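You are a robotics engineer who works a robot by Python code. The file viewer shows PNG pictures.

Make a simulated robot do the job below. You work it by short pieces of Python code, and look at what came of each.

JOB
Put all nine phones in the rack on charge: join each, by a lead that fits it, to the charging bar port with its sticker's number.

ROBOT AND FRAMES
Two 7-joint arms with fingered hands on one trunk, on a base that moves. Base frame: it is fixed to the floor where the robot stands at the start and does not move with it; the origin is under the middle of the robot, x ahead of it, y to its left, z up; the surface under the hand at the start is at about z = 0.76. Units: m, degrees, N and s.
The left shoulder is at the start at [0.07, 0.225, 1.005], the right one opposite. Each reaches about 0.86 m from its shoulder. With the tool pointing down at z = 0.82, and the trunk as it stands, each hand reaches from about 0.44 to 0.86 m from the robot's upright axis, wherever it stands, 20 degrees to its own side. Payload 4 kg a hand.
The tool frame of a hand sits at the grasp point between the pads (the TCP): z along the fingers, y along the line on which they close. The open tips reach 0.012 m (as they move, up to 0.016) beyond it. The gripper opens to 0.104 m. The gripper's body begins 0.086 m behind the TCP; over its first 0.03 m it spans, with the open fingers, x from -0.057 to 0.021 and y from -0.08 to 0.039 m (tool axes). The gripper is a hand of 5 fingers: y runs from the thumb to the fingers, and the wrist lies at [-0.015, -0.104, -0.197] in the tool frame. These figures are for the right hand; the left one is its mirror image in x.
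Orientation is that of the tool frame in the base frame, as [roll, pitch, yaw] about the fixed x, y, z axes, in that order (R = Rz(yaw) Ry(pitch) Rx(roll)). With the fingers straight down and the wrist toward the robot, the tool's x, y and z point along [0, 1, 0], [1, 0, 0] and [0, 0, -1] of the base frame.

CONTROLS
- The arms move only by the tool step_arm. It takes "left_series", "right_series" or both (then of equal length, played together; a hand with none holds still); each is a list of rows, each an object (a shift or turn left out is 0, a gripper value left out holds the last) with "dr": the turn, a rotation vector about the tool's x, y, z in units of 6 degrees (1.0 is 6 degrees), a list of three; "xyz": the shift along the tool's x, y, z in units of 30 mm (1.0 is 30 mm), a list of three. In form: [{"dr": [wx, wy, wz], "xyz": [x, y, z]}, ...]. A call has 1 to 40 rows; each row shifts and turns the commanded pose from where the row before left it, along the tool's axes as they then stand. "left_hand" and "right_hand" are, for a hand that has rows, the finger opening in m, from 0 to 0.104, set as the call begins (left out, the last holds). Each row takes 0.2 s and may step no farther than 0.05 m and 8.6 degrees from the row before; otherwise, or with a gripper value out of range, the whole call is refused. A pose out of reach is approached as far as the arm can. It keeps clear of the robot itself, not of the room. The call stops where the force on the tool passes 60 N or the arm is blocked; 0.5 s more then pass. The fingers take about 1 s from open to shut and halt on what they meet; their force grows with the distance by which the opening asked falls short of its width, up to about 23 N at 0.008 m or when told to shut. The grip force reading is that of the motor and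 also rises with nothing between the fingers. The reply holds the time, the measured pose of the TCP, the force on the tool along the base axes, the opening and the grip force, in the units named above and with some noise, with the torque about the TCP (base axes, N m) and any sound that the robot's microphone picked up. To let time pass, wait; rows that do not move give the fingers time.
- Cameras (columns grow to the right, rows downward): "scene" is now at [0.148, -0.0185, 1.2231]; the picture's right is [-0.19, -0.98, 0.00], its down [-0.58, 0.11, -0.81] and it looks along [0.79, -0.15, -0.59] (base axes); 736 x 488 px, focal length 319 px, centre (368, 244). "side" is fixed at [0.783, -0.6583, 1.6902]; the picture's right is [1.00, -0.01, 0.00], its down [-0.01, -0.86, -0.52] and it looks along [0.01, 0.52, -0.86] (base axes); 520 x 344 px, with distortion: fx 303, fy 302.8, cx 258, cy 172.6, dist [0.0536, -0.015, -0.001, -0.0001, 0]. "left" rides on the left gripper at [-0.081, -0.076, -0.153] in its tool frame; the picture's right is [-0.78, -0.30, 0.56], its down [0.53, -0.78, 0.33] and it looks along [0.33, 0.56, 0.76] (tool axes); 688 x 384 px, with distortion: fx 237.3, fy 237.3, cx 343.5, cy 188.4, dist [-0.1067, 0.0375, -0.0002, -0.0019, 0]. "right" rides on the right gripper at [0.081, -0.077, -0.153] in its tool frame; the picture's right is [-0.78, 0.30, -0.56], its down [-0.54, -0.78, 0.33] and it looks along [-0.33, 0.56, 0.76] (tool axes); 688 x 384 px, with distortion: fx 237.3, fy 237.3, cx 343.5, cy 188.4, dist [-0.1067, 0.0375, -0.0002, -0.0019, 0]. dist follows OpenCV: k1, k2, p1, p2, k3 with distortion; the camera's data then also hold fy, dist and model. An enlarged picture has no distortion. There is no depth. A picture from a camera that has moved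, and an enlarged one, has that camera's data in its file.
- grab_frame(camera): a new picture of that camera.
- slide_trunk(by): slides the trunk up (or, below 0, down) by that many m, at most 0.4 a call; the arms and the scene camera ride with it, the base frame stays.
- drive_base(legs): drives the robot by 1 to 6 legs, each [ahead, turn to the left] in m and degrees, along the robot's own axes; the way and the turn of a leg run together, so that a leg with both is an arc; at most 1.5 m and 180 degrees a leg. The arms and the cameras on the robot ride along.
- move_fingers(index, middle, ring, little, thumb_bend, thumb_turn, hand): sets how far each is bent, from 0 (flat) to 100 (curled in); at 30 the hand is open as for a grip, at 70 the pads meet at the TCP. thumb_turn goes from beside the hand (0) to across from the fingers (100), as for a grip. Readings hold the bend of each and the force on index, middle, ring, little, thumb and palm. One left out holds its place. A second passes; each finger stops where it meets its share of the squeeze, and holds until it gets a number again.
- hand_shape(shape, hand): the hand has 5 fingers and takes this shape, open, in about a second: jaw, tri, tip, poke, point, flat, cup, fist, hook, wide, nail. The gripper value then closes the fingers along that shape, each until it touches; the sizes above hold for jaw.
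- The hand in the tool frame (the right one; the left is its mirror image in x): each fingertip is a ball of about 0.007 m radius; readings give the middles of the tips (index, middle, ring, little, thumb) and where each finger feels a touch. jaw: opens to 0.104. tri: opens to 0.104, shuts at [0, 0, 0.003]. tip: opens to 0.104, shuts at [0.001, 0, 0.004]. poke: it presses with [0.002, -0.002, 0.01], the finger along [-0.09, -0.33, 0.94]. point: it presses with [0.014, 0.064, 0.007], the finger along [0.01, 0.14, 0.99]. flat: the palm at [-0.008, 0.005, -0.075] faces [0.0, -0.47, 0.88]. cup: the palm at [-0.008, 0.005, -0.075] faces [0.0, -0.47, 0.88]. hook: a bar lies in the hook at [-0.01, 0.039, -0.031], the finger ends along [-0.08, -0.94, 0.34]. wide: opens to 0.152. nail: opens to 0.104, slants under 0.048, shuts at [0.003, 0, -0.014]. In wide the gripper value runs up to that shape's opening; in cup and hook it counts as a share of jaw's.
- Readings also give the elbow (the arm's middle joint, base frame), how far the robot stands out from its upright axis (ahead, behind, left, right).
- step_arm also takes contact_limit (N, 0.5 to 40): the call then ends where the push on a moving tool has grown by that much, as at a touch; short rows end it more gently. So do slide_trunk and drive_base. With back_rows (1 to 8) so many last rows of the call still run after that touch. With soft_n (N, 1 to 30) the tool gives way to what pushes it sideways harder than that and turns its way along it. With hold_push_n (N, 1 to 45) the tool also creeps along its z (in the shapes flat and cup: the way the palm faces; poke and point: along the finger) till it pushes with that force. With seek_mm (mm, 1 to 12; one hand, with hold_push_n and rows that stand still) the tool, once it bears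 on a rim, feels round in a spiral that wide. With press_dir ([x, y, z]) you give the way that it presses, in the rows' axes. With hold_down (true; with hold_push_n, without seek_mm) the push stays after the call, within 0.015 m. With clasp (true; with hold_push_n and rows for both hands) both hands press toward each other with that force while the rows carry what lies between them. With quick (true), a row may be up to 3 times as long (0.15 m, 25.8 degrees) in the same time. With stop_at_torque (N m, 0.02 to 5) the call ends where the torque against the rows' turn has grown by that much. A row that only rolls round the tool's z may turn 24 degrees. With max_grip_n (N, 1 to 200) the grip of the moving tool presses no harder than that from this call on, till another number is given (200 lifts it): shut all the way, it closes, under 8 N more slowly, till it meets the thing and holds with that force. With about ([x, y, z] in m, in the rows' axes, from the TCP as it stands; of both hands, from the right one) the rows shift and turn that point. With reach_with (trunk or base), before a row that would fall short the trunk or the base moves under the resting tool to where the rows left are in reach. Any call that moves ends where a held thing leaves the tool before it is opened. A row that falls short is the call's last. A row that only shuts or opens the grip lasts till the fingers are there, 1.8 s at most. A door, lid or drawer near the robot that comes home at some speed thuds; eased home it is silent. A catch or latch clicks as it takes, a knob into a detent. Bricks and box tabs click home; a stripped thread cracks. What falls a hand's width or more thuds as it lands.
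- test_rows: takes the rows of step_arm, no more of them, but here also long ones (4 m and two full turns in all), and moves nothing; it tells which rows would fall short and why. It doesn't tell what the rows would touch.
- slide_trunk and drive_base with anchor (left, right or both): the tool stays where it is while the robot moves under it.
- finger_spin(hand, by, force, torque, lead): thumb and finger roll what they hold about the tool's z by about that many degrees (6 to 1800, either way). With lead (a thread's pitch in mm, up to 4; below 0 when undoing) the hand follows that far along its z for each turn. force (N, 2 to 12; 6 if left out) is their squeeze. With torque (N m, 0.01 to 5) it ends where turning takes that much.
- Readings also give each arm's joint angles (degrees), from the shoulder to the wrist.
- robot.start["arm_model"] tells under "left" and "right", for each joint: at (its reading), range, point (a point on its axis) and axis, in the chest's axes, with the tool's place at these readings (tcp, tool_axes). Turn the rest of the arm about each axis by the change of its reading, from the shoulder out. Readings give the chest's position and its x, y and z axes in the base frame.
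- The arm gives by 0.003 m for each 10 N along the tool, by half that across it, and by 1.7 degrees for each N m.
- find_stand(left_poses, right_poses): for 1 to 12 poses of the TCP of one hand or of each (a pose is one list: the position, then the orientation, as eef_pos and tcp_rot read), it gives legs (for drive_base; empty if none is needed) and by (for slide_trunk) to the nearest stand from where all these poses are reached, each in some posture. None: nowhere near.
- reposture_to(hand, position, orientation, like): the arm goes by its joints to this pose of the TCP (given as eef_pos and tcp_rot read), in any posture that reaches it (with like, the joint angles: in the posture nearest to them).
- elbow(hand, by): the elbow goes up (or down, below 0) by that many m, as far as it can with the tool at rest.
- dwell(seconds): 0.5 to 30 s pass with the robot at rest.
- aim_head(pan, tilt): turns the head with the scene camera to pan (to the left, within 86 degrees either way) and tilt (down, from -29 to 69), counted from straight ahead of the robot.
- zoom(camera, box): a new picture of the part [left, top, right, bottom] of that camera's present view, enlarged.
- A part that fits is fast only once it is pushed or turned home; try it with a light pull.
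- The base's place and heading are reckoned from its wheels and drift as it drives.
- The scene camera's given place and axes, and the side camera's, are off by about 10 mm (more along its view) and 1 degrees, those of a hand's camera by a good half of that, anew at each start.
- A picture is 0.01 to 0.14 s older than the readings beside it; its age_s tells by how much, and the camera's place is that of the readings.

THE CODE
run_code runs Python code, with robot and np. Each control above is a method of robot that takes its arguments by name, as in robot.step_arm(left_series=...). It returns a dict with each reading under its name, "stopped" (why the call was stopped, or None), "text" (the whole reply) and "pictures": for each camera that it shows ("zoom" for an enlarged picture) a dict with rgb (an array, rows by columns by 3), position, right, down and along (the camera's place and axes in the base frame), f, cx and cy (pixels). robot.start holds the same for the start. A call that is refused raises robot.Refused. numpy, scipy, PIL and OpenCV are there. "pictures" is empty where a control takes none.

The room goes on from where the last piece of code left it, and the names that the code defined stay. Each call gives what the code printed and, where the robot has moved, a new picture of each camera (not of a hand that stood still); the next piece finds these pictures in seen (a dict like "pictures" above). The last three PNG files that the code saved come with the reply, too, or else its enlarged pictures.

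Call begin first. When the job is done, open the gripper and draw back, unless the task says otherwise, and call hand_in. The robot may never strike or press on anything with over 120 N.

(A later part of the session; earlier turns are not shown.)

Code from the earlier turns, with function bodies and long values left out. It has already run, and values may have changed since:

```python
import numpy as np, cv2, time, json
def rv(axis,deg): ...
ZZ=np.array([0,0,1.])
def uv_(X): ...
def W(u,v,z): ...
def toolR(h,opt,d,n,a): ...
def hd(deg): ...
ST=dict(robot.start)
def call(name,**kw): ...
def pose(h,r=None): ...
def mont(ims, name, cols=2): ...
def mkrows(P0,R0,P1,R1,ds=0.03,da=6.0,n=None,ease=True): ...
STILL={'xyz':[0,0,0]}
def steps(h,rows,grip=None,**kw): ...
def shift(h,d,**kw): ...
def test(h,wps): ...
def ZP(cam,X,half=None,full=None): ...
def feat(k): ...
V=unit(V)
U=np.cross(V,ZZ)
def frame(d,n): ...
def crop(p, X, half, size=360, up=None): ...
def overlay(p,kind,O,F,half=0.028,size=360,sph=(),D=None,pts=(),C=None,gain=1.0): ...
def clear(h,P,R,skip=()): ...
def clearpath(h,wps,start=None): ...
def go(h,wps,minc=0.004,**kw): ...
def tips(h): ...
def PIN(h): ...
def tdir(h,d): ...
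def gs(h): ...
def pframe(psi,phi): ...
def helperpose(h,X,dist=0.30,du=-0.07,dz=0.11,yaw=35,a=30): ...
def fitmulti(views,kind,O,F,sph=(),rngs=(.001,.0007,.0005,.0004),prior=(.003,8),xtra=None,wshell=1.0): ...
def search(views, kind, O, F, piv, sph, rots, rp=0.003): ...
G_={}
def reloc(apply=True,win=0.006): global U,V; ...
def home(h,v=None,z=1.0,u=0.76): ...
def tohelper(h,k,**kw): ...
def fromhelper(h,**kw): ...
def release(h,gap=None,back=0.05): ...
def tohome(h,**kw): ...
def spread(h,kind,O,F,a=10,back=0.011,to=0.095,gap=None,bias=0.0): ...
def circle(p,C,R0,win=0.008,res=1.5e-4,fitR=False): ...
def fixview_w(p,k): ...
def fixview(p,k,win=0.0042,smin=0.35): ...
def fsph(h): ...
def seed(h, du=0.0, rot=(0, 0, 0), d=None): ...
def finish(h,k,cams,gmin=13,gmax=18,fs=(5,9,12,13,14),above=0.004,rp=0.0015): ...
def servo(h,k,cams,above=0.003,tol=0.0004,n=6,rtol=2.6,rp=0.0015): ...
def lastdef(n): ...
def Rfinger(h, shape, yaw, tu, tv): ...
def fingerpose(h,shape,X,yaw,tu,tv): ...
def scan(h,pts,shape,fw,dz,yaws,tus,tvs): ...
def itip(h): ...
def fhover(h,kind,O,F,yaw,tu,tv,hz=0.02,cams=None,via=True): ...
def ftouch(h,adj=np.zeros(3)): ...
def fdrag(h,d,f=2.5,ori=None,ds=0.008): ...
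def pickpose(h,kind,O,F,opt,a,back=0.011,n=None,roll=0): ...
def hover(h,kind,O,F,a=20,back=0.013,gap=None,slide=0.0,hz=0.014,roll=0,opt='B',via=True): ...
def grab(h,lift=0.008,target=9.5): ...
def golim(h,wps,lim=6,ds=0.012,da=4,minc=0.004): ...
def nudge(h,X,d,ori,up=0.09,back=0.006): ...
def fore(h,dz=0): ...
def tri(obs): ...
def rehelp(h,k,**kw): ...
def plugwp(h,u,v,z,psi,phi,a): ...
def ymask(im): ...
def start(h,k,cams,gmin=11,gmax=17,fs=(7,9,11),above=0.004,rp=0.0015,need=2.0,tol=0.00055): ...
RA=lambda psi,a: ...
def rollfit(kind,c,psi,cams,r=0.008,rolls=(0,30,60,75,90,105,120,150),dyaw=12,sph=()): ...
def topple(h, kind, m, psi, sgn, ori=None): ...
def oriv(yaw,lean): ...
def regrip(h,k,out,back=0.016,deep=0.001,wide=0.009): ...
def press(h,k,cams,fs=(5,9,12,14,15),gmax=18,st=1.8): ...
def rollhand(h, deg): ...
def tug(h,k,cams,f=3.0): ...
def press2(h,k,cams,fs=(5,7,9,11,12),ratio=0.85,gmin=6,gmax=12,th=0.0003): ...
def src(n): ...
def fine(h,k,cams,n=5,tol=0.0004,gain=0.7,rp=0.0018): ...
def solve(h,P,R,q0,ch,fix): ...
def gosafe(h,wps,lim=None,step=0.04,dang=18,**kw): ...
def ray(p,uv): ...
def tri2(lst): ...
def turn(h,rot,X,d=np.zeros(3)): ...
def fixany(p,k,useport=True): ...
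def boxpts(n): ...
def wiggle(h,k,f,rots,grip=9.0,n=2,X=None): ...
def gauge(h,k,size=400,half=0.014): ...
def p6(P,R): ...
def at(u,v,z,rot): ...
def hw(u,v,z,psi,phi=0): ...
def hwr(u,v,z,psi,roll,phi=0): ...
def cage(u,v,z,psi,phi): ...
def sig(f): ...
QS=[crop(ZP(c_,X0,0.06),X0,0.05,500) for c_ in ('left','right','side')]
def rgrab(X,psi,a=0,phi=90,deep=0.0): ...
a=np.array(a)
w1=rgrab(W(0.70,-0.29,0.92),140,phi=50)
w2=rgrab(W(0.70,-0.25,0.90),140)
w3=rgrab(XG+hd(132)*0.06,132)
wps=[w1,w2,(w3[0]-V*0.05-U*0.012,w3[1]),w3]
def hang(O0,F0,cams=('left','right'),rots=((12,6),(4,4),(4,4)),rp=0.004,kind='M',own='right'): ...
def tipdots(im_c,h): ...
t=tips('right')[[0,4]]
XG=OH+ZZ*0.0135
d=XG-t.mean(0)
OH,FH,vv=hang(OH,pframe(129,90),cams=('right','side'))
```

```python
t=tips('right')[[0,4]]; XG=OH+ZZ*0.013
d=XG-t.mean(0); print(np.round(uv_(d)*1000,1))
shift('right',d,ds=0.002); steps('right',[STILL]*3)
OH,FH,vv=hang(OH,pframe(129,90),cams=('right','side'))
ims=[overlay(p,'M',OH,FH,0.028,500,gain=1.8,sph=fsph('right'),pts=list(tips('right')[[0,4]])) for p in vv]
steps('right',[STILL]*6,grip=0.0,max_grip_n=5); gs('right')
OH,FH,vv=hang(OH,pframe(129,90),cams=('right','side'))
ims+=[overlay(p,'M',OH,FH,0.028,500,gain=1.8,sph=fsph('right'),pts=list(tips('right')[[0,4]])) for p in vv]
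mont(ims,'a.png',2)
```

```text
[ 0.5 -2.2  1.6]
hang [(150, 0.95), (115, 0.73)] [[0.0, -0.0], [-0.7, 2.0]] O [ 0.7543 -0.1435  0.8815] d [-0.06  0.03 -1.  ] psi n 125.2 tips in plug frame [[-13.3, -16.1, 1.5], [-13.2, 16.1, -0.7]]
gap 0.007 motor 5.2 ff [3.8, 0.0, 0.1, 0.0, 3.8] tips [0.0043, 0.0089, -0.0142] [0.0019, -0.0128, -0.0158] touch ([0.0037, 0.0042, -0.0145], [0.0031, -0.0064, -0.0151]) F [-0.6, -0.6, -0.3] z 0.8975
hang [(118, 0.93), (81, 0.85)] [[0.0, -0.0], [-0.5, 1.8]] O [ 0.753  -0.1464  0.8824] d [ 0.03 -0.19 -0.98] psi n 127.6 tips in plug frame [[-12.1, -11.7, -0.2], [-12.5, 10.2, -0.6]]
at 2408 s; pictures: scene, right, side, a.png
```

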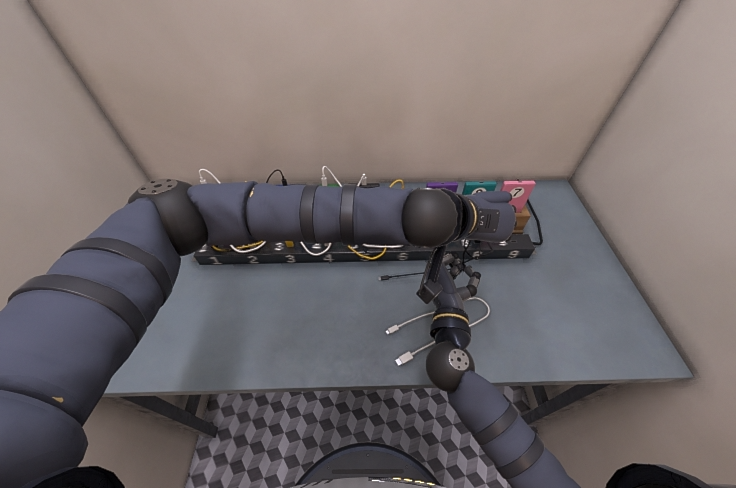

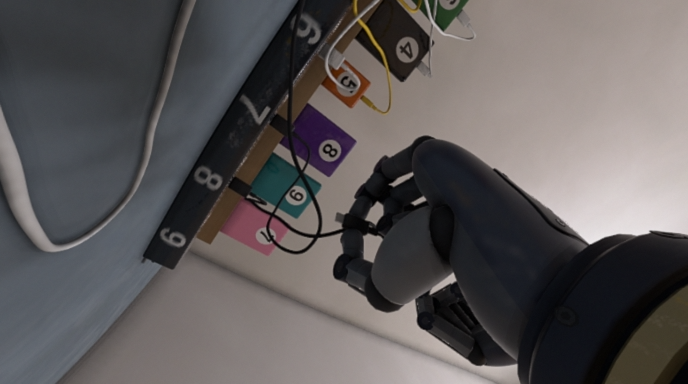

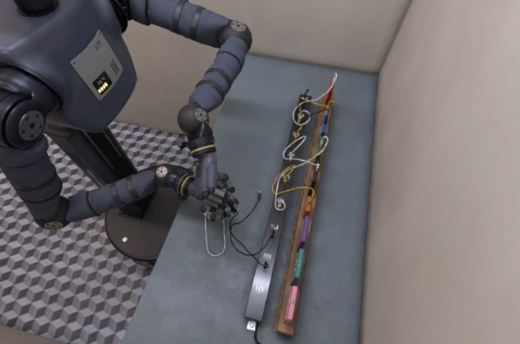

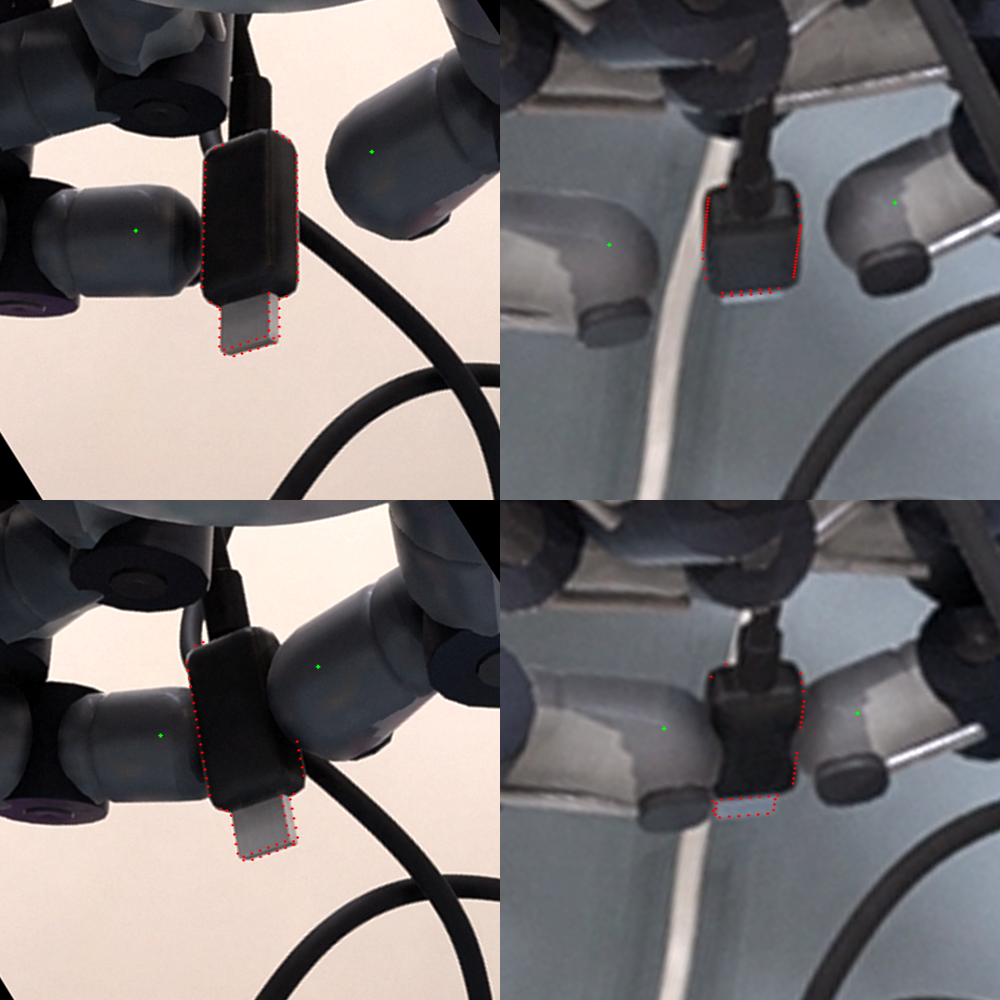

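```python
P,R=pose('right')
G_['right']=dict(kind='M',Ot=R.T@(OH-P),Ft=R.T@FH,off=np.zeros(3))
steps('right',[STILL]*2,grip=0.0,max_grip_n=7); gs('right')
shift('left',W(0.03,-0.03,0.0),ds=0.006)
steps('left',[STILL]*6,grip=0.035)
shift('left',W(0,0.0,0.04),ds=0.01); steps('left',[STILL]*3)
OH,FH,vv=hang(OH,FH,cams=('right','side'))
X0=W(0.79,-0.18,0.90)
mont([overlay(vv[0],'M',OH,FH,0.028,500,gain=1.8,sph=fsph('right'))]+[np.clip(crop(ZP(c_,X0,0.16),X0,0.14,500)['rgb']*1.5,0,255).astype(np.uint8) for c_ in ('left','side')],'a.png',3)
```

```text
gap 0.0064 motor 6.8 ff [5.3, 0.1, 0.1, 0.0, 5.3] tips [0.0043, 0.0089, -0.0142] [0.0019, -0.0128, -0.0158] touch ([0.0035, 0.0041, -0.0141], [0.0033, -0.0075, -0.015]) F [-0.5, 0.3, -0.1] z 0.8975
hang [(96, 0.08), (94, 0.2)] [[0.0, -0.0], [-1.1, 2.3]] O [ 0.7551 -0.1488  0.8838] d [-0.08 -0.05 -1.  ] psi n 111.2 tips in plug frame [[-10.8, -8.6, 7.1], [-9.4, 11.4, 1.5]]
at 2415 s; pictures: scene, left, side, a.png
```

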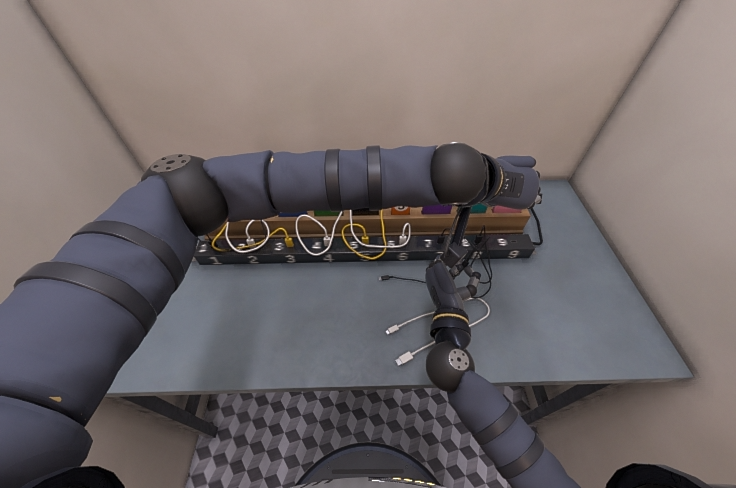

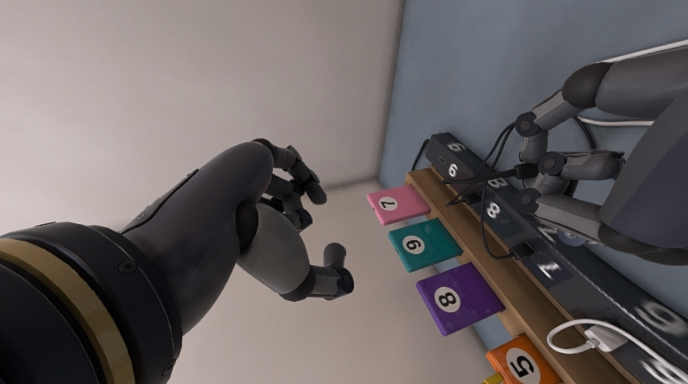

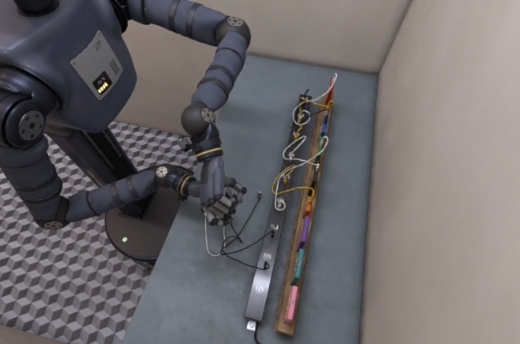

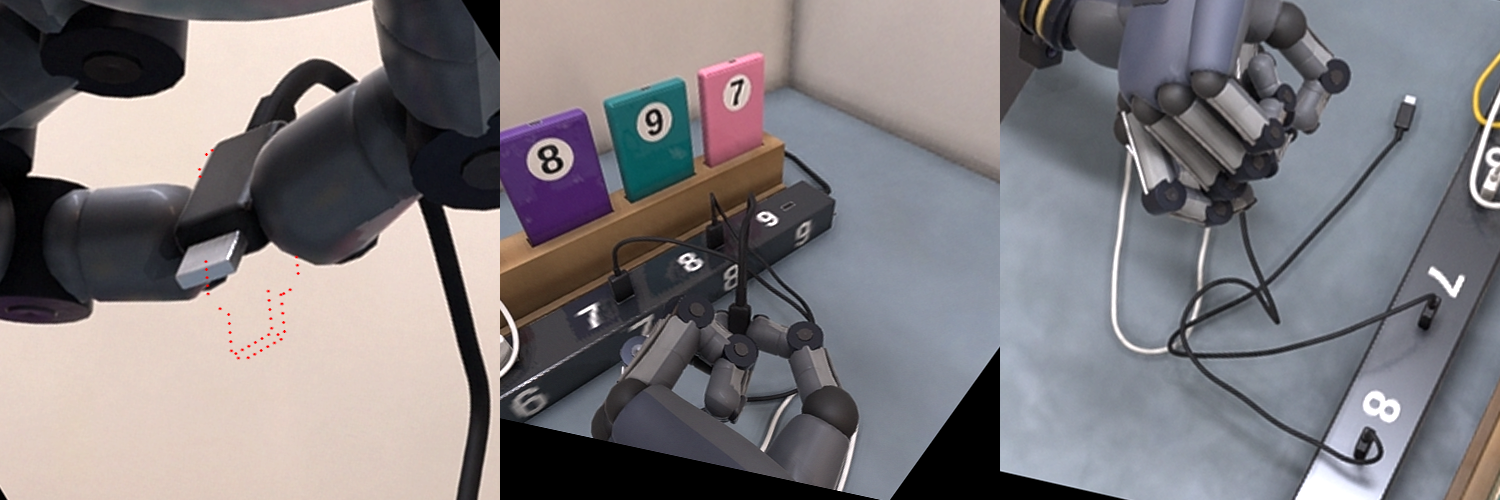

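```python
P,R=pose('left')
Ph,Rh=helperpose('left',feat(('p',8))[0],du=-0.09,dz=0.125,dist=0.38,yaw=26)
print(uv_(P),uv_(Ph))
gosafe('left',[(W(0.80,-0.05,1.06),R),(W(0.85,0.10,1.07),Rh)])
h='right'
def pinchpose(u,v,z,psi,phi,a=0,h='right'):
    Fp=pframe(psi,phi); R=toolR(h,'B',Fp[:,0],Fp[:,2],a); return W(u,v,z)-R@PIN(h),R
wps=[pinchpose(0.752,-0.13,0.88,125,45),pinchpose(0.75,-0.12,0.84,118,0)]
print(test(h,wps)[:200],clearpath(h,wps))
gosafe(h,wps); gs(h)
X0=tips(h)[[0,4]].mean(0)
mont([np.clip(crop(ZP(c_,X0,hf*1.2),X0,hf,500)['rgb']*1.5,0,255).astype(np.uint8) for c_,hf in (('right',0.035),('left',0.12),('side',0.14))],'a.png',3)
```

```text
[ 0.8145 -0.1829  1.0321] [1.0083 0.0992 1.035 ]
wp [ 0.7984 -0.0512  1.0618] elbow [0.6627 0.386  1.1742] [ 83.  24. -85. 114.  44. -50. -13.] (0.2281, 'forearm0.0', 'wallL')
wp [0.8495 0.1    1.0688] elbow [0.5746 0.5226 1.1966] [ 87.  52. -91. 111. 105. -22. -91.] (0.0918, 'forearm0.0', 'wallL')
every row is in reach
right fingertips at the last pose, as now bent (base frame): [[0.706, -0.297, 0.839], [0.699, -0.311, 0.884], [0.701, -0.328, 0.891], [0.702, -0.34, 0.896], [0.685, -0.303, 0.841 (0.0375, 'cam', 'table')
wp [ 0.7576 -0.1407  0.872 ] elbow [ 0.3604 -0.2398  0.8829] [ -0.  13. -25. 126. -20. -75. -24.] (0.122, 'pip_i', 'bar')
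wp [ 0.7502 -0.1239  0.8267] elbow [ 0.3914 -0.2418  0.8855] [  5.  13.  -7. 117.  24. -83. -14.] (0.0896, 'pip_m', 'table')
gap 0.0047 motor 7.1 ff [6.6, 0.0, 0.0, 0.1, 6.7] tips [0.0038, 0.0076, -0.0138] [0.0034, -0.0132, -0.0156] touch ([0.0043, 0.0037, -0.0144], [0.003, -0.0072, -0.0148]) F [-0.1, -0.2, 0.2] z 0.8267
at 2432 s; pictures: scene, right, left, side, a.png
```

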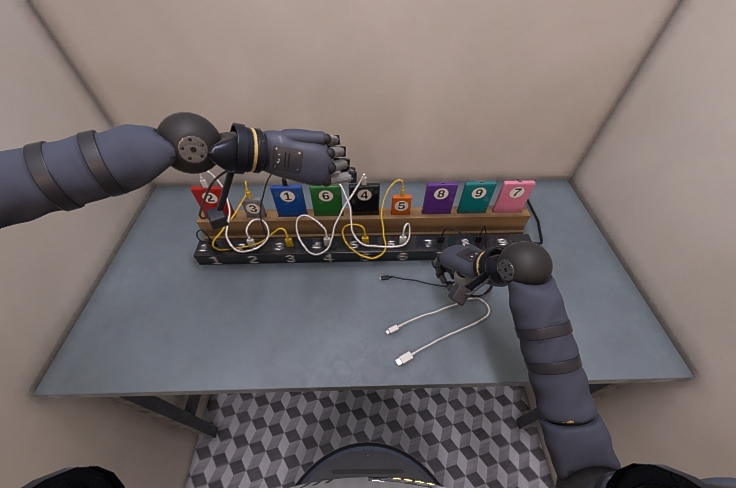

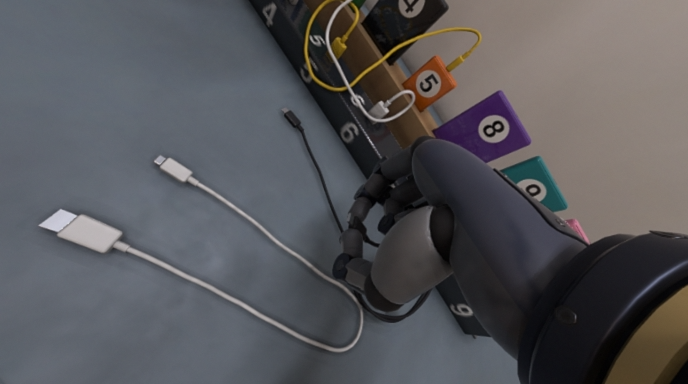

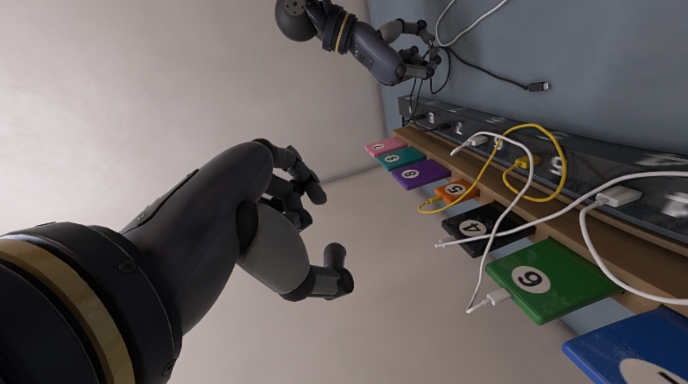

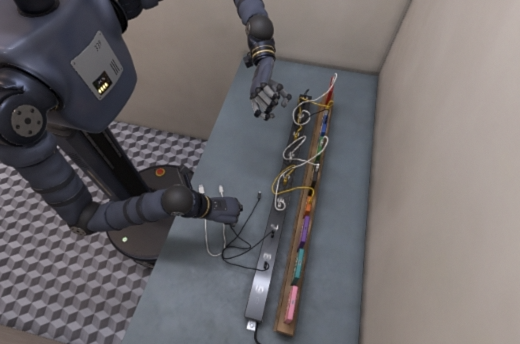

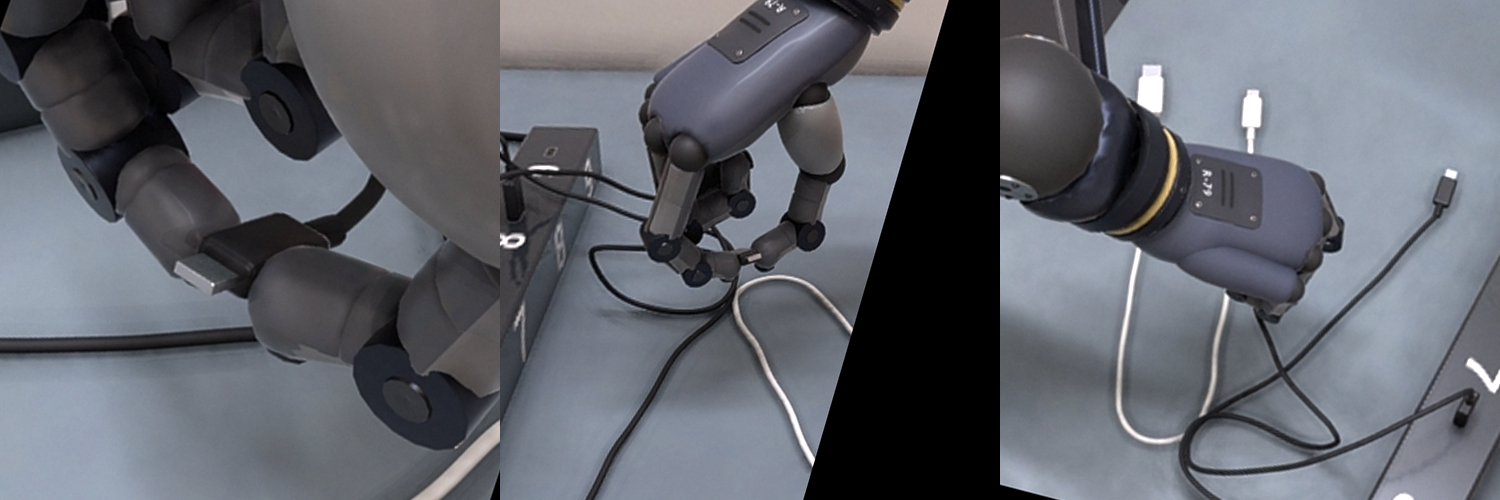

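```python
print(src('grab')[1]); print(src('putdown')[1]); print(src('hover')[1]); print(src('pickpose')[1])
wps=[pinchpose(0.748,-0.10,0.81,112,0),pinchpose(0.745,-0.075,0.783,108,0)]
go(h,wps,ds=0.008,da=3,minc=0.002); gs(h)
X0=tips(h)[[0,4]].mean(0)
mont([np.clip(crop(ZP(c_,X0,hf*1.2),X0,hf,500)['rgb']*1.5,0,255).astype(np.uint8) for c_,hf in (('right',0.035),('left',0.04),('side',0.14))],'a.png',3)
```

```text
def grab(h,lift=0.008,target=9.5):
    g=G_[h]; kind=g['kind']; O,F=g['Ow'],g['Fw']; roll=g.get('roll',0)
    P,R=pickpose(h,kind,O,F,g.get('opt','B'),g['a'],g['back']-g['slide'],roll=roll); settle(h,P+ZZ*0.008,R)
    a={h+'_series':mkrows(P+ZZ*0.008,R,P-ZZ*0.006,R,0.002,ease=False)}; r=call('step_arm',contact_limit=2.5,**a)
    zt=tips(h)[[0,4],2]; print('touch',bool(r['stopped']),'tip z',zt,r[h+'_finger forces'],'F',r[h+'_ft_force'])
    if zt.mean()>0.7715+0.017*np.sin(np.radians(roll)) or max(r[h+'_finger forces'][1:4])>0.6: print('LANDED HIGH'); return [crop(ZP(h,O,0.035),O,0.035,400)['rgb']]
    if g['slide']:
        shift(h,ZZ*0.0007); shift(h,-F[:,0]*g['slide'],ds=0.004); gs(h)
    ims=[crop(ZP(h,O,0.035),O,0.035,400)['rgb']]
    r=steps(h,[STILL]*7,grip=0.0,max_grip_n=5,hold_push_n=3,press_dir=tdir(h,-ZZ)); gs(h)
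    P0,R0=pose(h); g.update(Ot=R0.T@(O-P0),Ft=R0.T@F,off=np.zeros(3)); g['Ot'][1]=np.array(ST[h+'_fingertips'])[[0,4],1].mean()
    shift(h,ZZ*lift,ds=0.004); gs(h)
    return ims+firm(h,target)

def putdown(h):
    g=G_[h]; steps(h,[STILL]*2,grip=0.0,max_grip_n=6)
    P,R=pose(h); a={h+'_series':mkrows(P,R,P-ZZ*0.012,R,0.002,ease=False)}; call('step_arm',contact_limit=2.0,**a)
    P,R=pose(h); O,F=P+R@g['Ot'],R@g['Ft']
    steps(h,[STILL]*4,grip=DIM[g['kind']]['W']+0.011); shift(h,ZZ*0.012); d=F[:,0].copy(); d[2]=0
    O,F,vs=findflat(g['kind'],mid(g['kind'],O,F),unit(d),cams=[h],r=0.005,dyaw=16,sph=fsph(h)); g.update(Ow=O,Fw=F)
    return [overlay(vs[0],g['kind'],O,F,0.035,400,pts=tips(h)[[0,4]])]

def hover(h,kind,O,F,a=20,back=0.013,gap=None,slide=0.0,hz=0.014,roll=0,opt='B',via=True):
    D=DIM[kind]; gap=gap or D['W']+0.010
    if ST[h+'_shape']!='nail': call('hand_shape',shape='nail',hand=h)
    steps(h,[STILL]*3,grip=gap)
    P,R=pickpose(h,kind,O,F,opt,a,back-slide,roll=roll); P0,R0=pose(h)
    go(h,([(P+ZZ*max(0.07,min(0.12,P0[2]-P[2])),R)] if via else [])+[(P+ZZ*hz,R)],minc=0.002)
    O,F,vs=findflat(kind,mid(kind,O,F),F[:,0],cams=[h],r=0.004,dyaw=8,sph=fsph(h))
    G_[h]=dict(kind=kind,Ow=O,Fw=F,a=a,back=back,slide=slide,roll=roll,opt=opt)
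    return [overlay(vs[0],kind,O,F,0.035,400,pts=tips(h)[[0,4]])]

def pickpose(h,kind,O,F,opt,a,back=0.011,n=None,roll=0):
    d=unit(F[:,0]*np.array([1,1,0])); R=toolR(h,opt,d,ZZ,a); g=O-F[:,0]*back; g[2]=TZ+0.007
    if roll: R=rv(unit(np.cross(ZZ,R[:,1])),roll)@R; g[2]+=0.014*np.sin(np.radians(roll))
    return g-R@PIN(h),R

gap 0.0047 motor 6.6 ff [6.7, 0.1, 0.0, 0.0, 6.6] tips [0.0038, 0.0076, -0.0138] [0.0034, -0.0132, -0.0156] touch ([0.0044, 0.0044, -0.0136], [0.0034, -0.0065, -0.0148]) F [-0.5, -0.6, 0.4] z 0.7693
at 2435 s; pictures: scene, right, side, a.png
```

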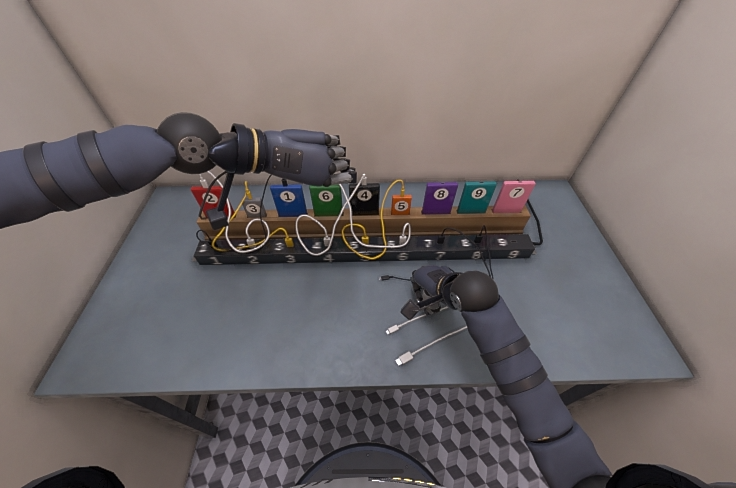

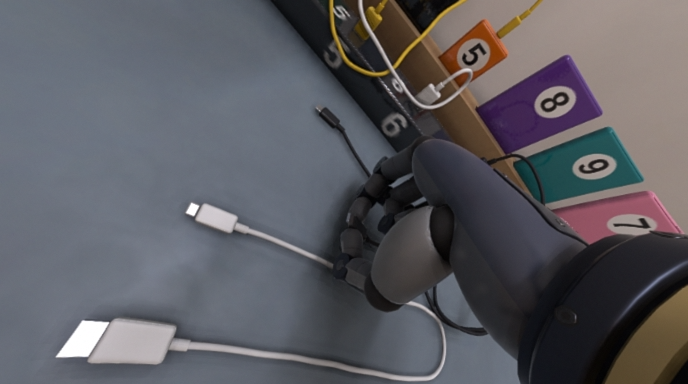

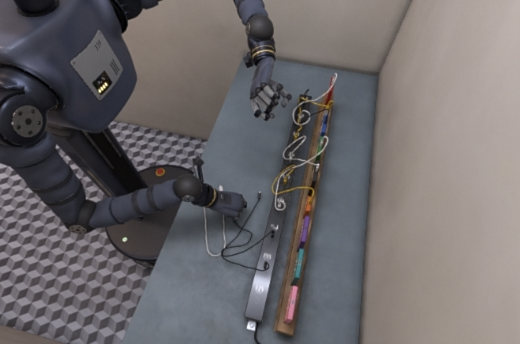

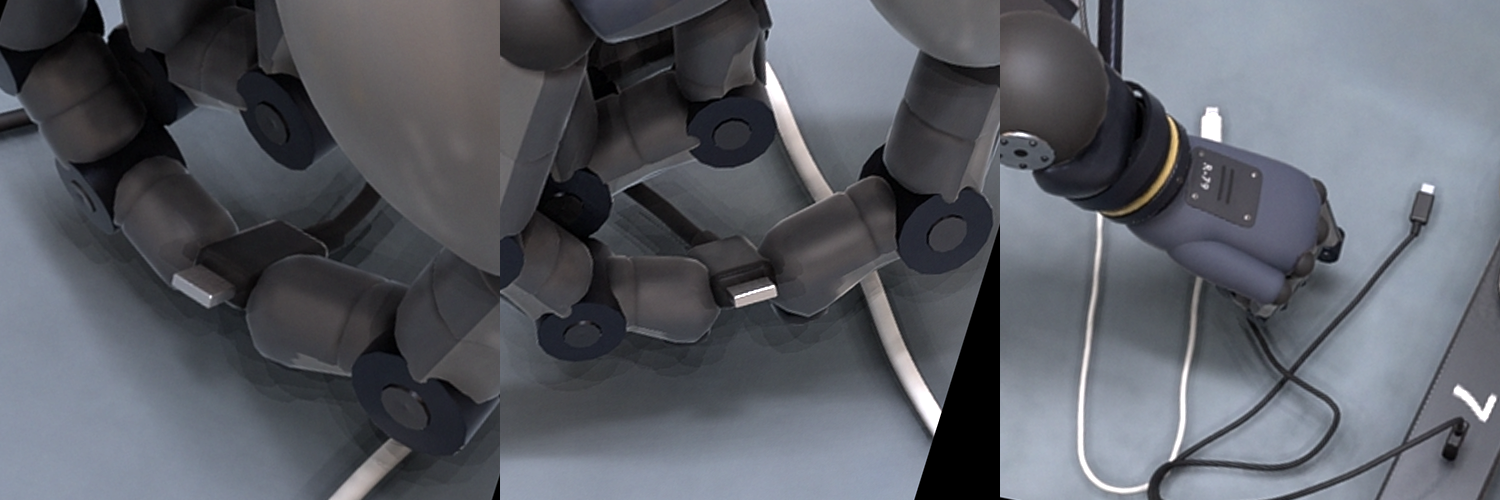

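```python
P,R=pose(h); r=call('step_arm',contact_limit=2.0,right_series=mkrows(P,R,P-ZZ*0.02,R,0.002,ease=False)); print(r['stopped'],tips(h)[[0,4],2])
def two(hf=0.03):
    X0=tips(h)[[0,4]].mean(0); return [np.clip(crop(ZP(c_,X0,hf*1.2),X0,hf,450)['rgb']*1.6,0,255).astype(np.uint8) for c_ in ('right','left')]
ims=two()
shift(h,ZZ*0.0008)
steps(h,[STILL]*5,grip=0.0108); gs(h)
ims+=two()
mont(ims,'a.png',2)
```

```text
stopped in row 11 (right hand): the force on the tool changed by as much as was asked; the commanded pose now lies on the row's line, as far along as the tool got [0.7677 0.7678]
gap 0.0111 motor 0.1 ff [0.2, 0.0, 0.0, 0.1, 0.5] tips [0.0041, 0.011, -0.0125] [0.0025, -0.0155, -0.0138] touch (None, [0.0002, -0.0108, -0.0065]) F [-0.5, -0.1, 0.8] z 0.7546
at 2440 s; pictures: scene, right, side, a.png
```

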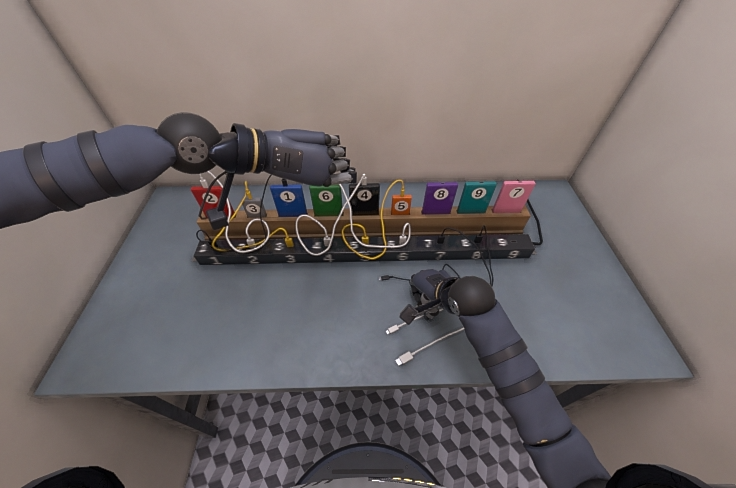

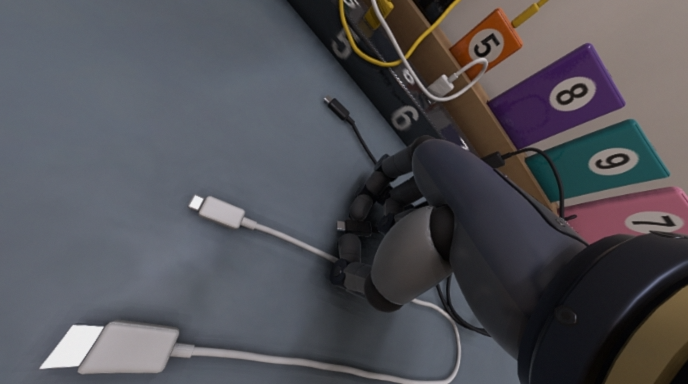

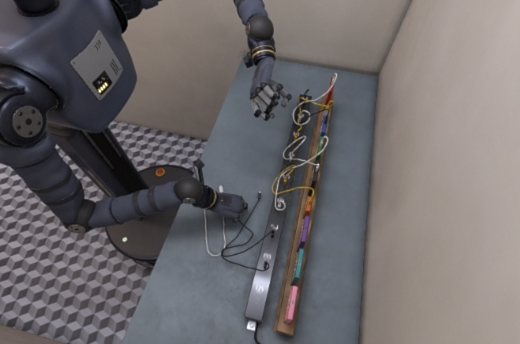

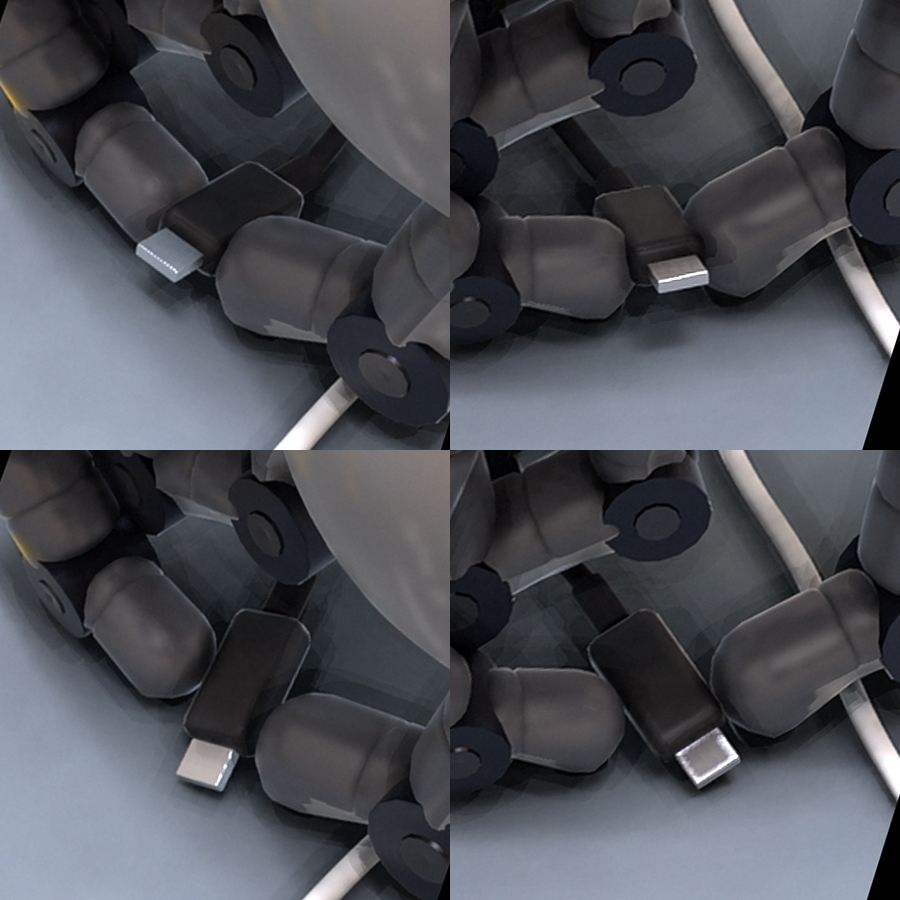

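```python
P,R=pose(h); t=tips(h)[[0,4]]; X0=t.mean(0); X0[2]=0.764
d=hd(113); F0=frame(d,ZZ); F0=rv(d,-22)@F0 if (rv(d,-22)@F0)[:,2]@R[:,1]>0 else rv(d,22)@F0
OH,FH,vv=hang(X0+d*0.009,F0,cams=('right','left'),rots=((12,6),(4,4),(12,4)),rp=0.004)
print('n',uv_(FH[:,2]),'y tool',uv_(R[:,1]))
mont([overlay(p,'M',OH,FH,0.025,500,gain=1.8,sph=fsph('right'),pts=list(t)) for p in vv],'a.png',2)
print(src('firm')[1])
```

```text
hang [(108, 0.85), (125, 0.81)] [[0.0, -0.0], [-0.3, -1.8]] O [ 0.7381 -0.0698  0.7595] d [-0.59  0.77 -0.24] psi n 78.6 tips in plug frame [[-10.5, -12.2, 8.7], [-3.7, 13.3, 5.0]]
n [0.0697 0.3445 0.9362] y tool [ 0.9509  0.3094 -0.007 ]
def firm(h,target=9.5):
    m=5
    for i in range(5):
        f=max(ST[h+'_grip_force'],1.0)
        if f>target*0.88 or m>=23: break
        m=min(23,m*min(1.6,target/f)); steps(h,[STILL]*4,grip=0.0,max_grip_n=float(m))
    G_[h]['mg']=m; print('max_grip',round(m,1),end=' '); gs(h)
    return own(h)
at 2440 s; pictures: a.png
```

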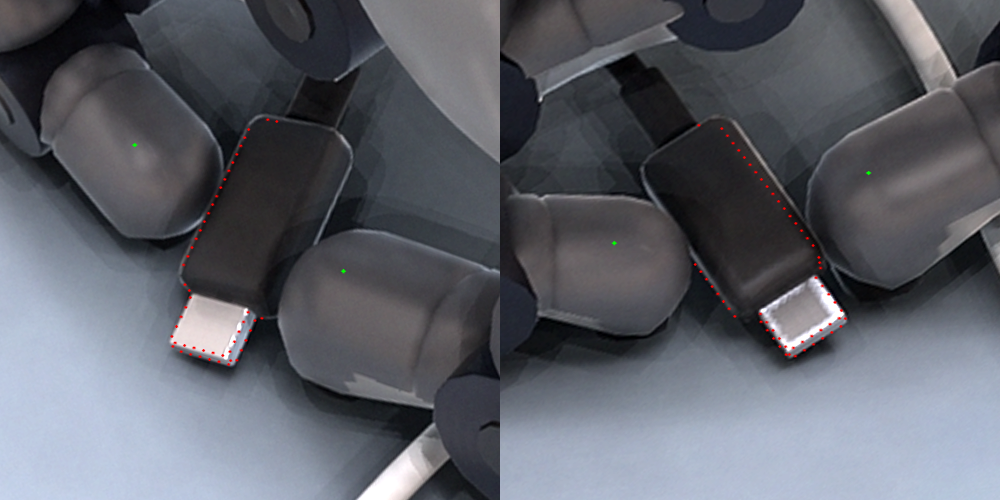

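```python
Xp=tips(h)[[0,4]].mean(0)
turn(h,(0,0,10),Xp,d=-hd(125)*0.0062+ZZ*0.0005)
ims=two()
shift(h,ZZ*0.0025); steps(h,[STILL]*6,grip=0.0,max_grip_n=2); gs(h)
ims+=two()
r=steps(h,[STILL]*8,hold_push_n=3,press_dir=tdir(h,-ZZ)); gs(h); print(tips(h)[[0,4],2])
ims+=two()
mont(ims[0::2]+ims[1::2],'a.png',3)
```

```text
gap 0.0041 motor 2.1 ff [2.0, 0.0, 0.0, 0.0, 1.4] tips [0.0044, 0.0083, -0.0129] [0.0037, -0.0118, -0.0165] touch ([0.0029, 0.0024, -0.0106], [0.0043, -0.0044, -0.0159]) F [0.0, 0.1, -0.2] z 0.7571
gap 0.0046 motor 2.0 ff [5.0, 0.0, 0.0, 0.0, 1.5] tips [0.0044, 0.0084, -0.0132] [0.0032, -0.0114, -0.0162] touch ([0.0047, 0.0075, -0.0089], [0.004, -0.0055, -0.0165]) F [0.5, -1.0, 4.2] z 0.7534
[0.7666 0.7697]
at 2446 s; pictures: scene, right, side, a.png
```

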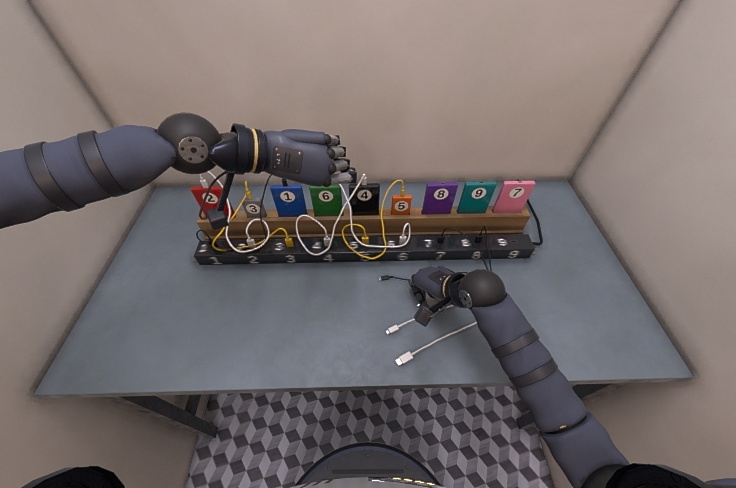

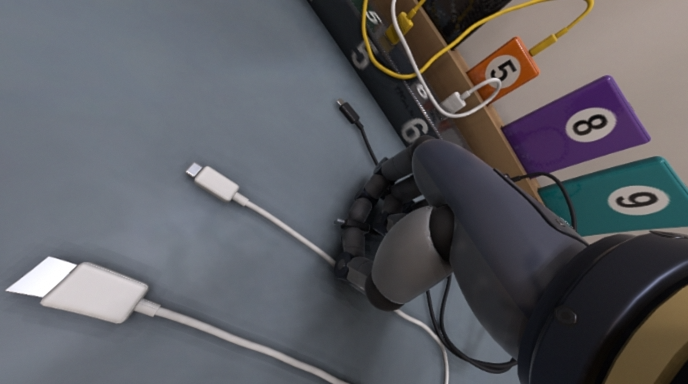

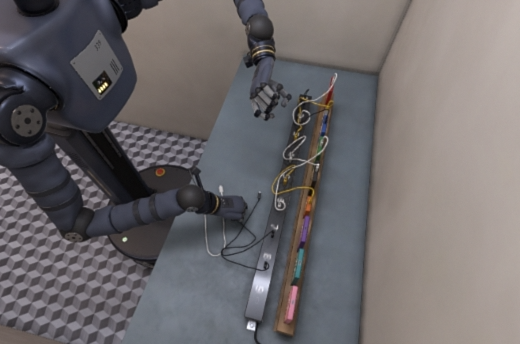

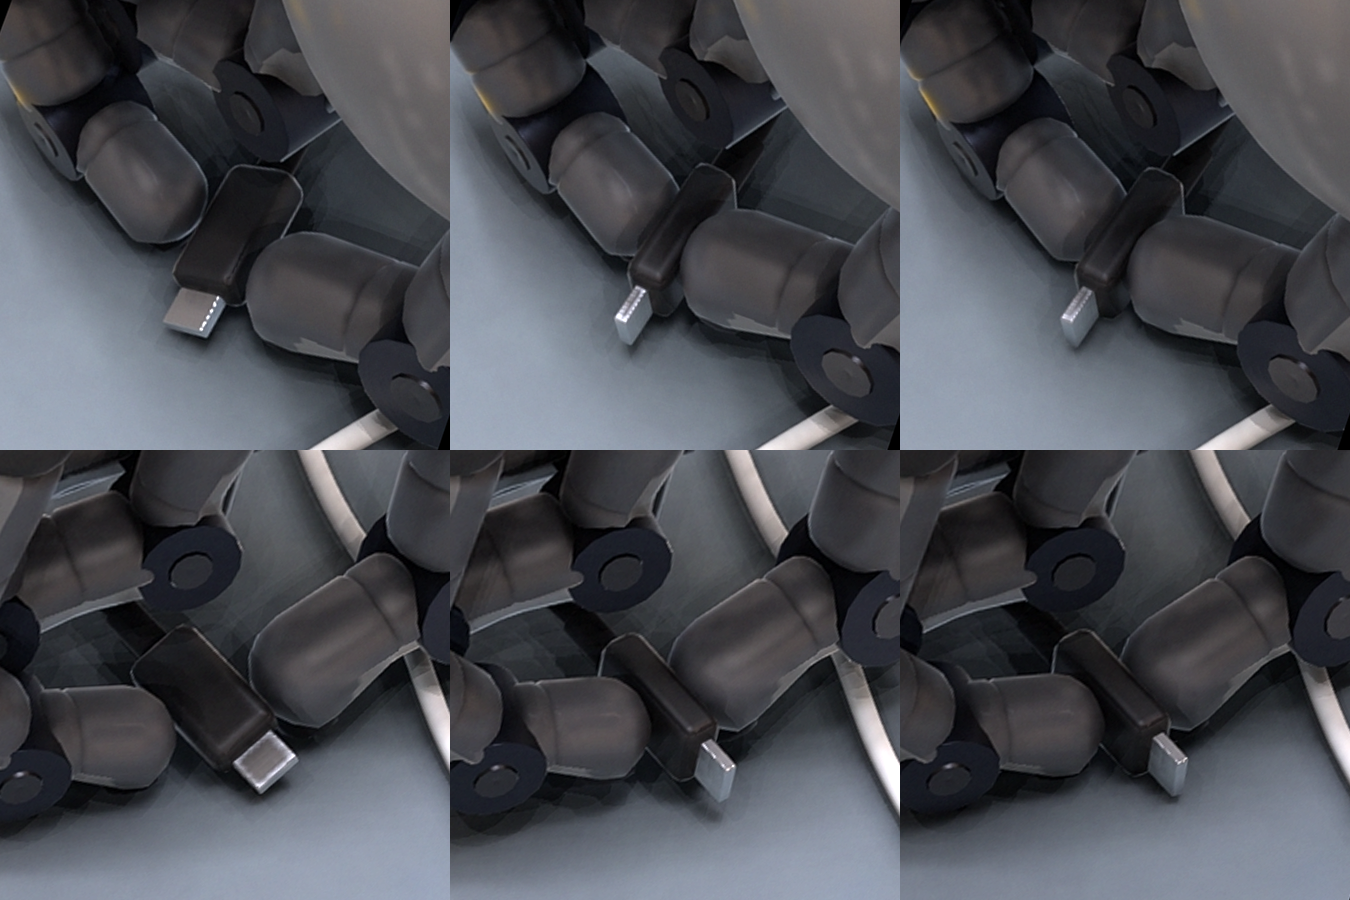

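```python
steps(h,[STILL]*3,grip=0.0,max_grip_n=6); shift(h,ZZ*0.010,ds=0.004); gs(h)
wps=[pinchpose(0.748,-0.04,0.782,112,0),pinchpose(0.755,0.0,0.780,105,0)]
go(h,wps,ds=0.008,da=3,minc=0.002); gs(h)
X1=W(0.80,-0.13,0.78)
mont(two()+[np.clip(crop(ZP(c_,X1,0.2),X1,0.16,450)['rgb']*1.5,0,255).astype(np.uint8) for c_ in ('side','left')],'a.png',2)
```

```text
gap 0.004 motor 6.4 ff [3.9, 0.0, 0.0, 0.0, 3.7] tips [0.004, 0.0068, -0.0142] [0.0032, -0.0114, -0.0162] touch ([0.0027, 0.0014, -0.0141], [0.0035, -0.0047, -0.016]) F [0.2, -0.5, -0.1] z 0.7619
gap 0.004 motor 5.8 ff [3.8, 0.0, 0.0, 0.0, 3.7] tips [0.004, 0.0068, -0.0142] [0.0032, -0.0114, -0.0162] touch ([0.0027, 0.0024, -0.0134], [0.0044, -0.0053, -0.0161]) F [-0.5, -0.2, 1.1] z 0.765
at 2451 s; pictures: scene, right, side, a.png
```

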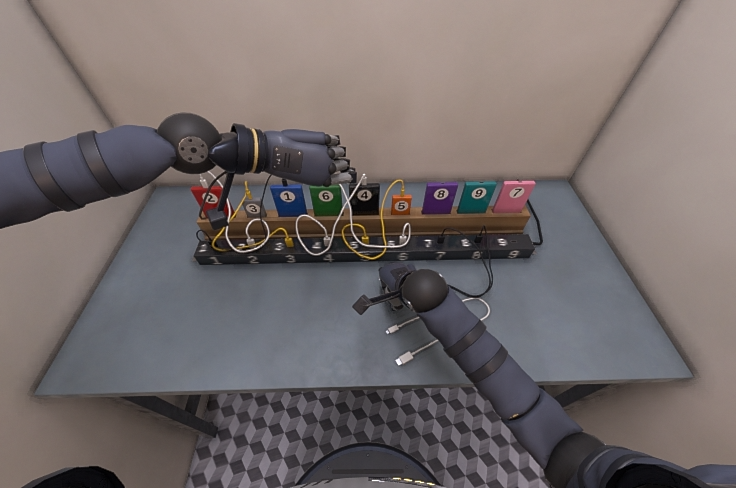

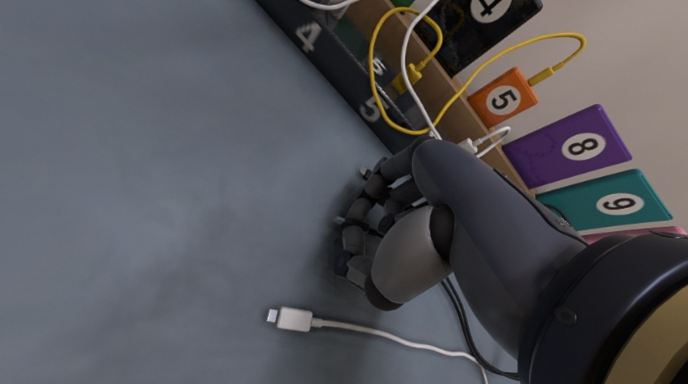

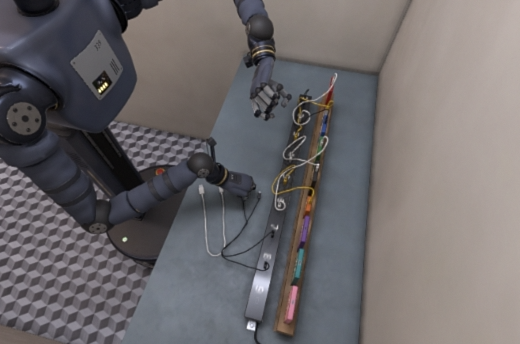

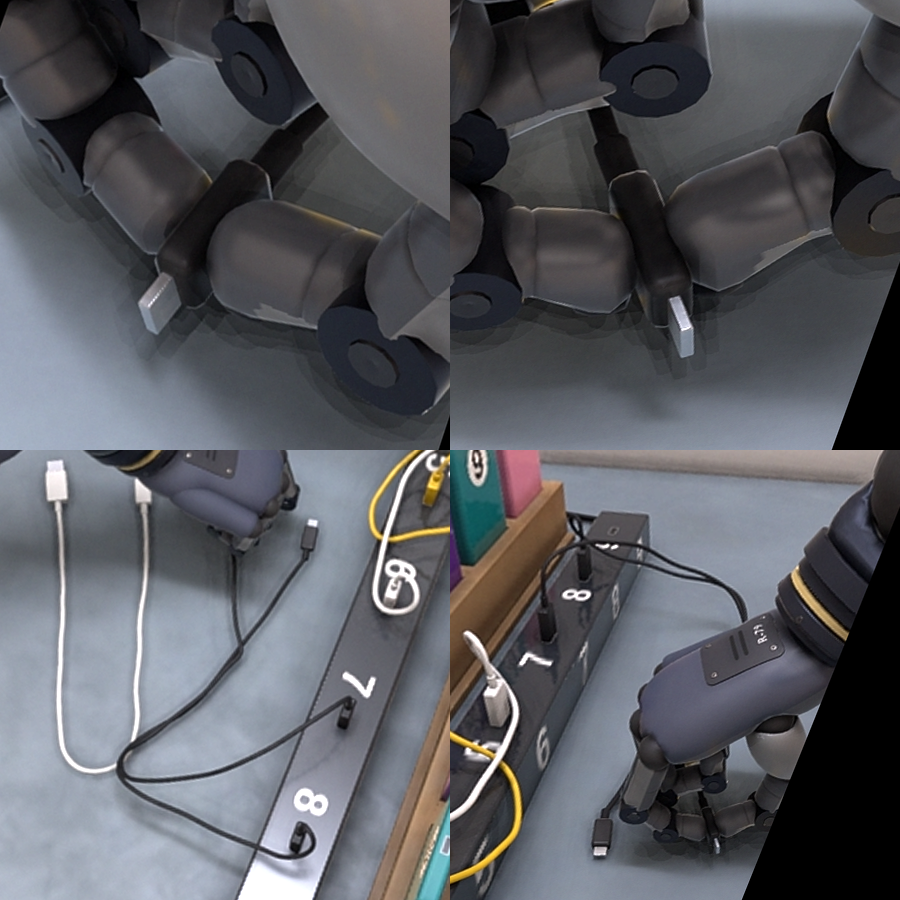

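```python
wps=[pinchpose(0.752,0.035,0.780,105,0)]
go(h,wps,ds=0.008,da=3,minc=0.002)
P,R=pose(h); Xp=tips(h)[[0,4]].mean(0); Q=rv(hd(105),-38)
Pn,Rn=Xp+Q@(P-Xp),Q@R
print(test(h,[(Pn,Rn)])[:100],clear(h,Pn,Rn),clear(h,Pn+ZZ*0.005,Rn))
Q2=rv(hd(105),38); print(test(h,[(Xp+Q2@(P-Xp),Q2@R)])[:100],clear(h,Xp+Q2@(P-Xp),Q2@R))
X1=W(0.80,-0.13,0.78)
mont(two()+[np.clip(crop(ZP(c_,X1,0.2),X1,0.16,450)['rgb']*1.5,0,255).astype(np.uint8) for c_ in ('side','left')],'a.png',2)
```

```text
every row is in reach
right fingertips at the last pose, as now bent (base frame): [[0.744, -0.148,  (0.0211, 'thenar', 'table') (0.0261, 'thenar', 'table')
every row is in reach
right fingertips at the last pose, as now bent (base frame): [[0.743, -0.148,  (0.0069, 'pip_m', 'table')
at 2453 s; pictures: scene, right, side, a.png
```

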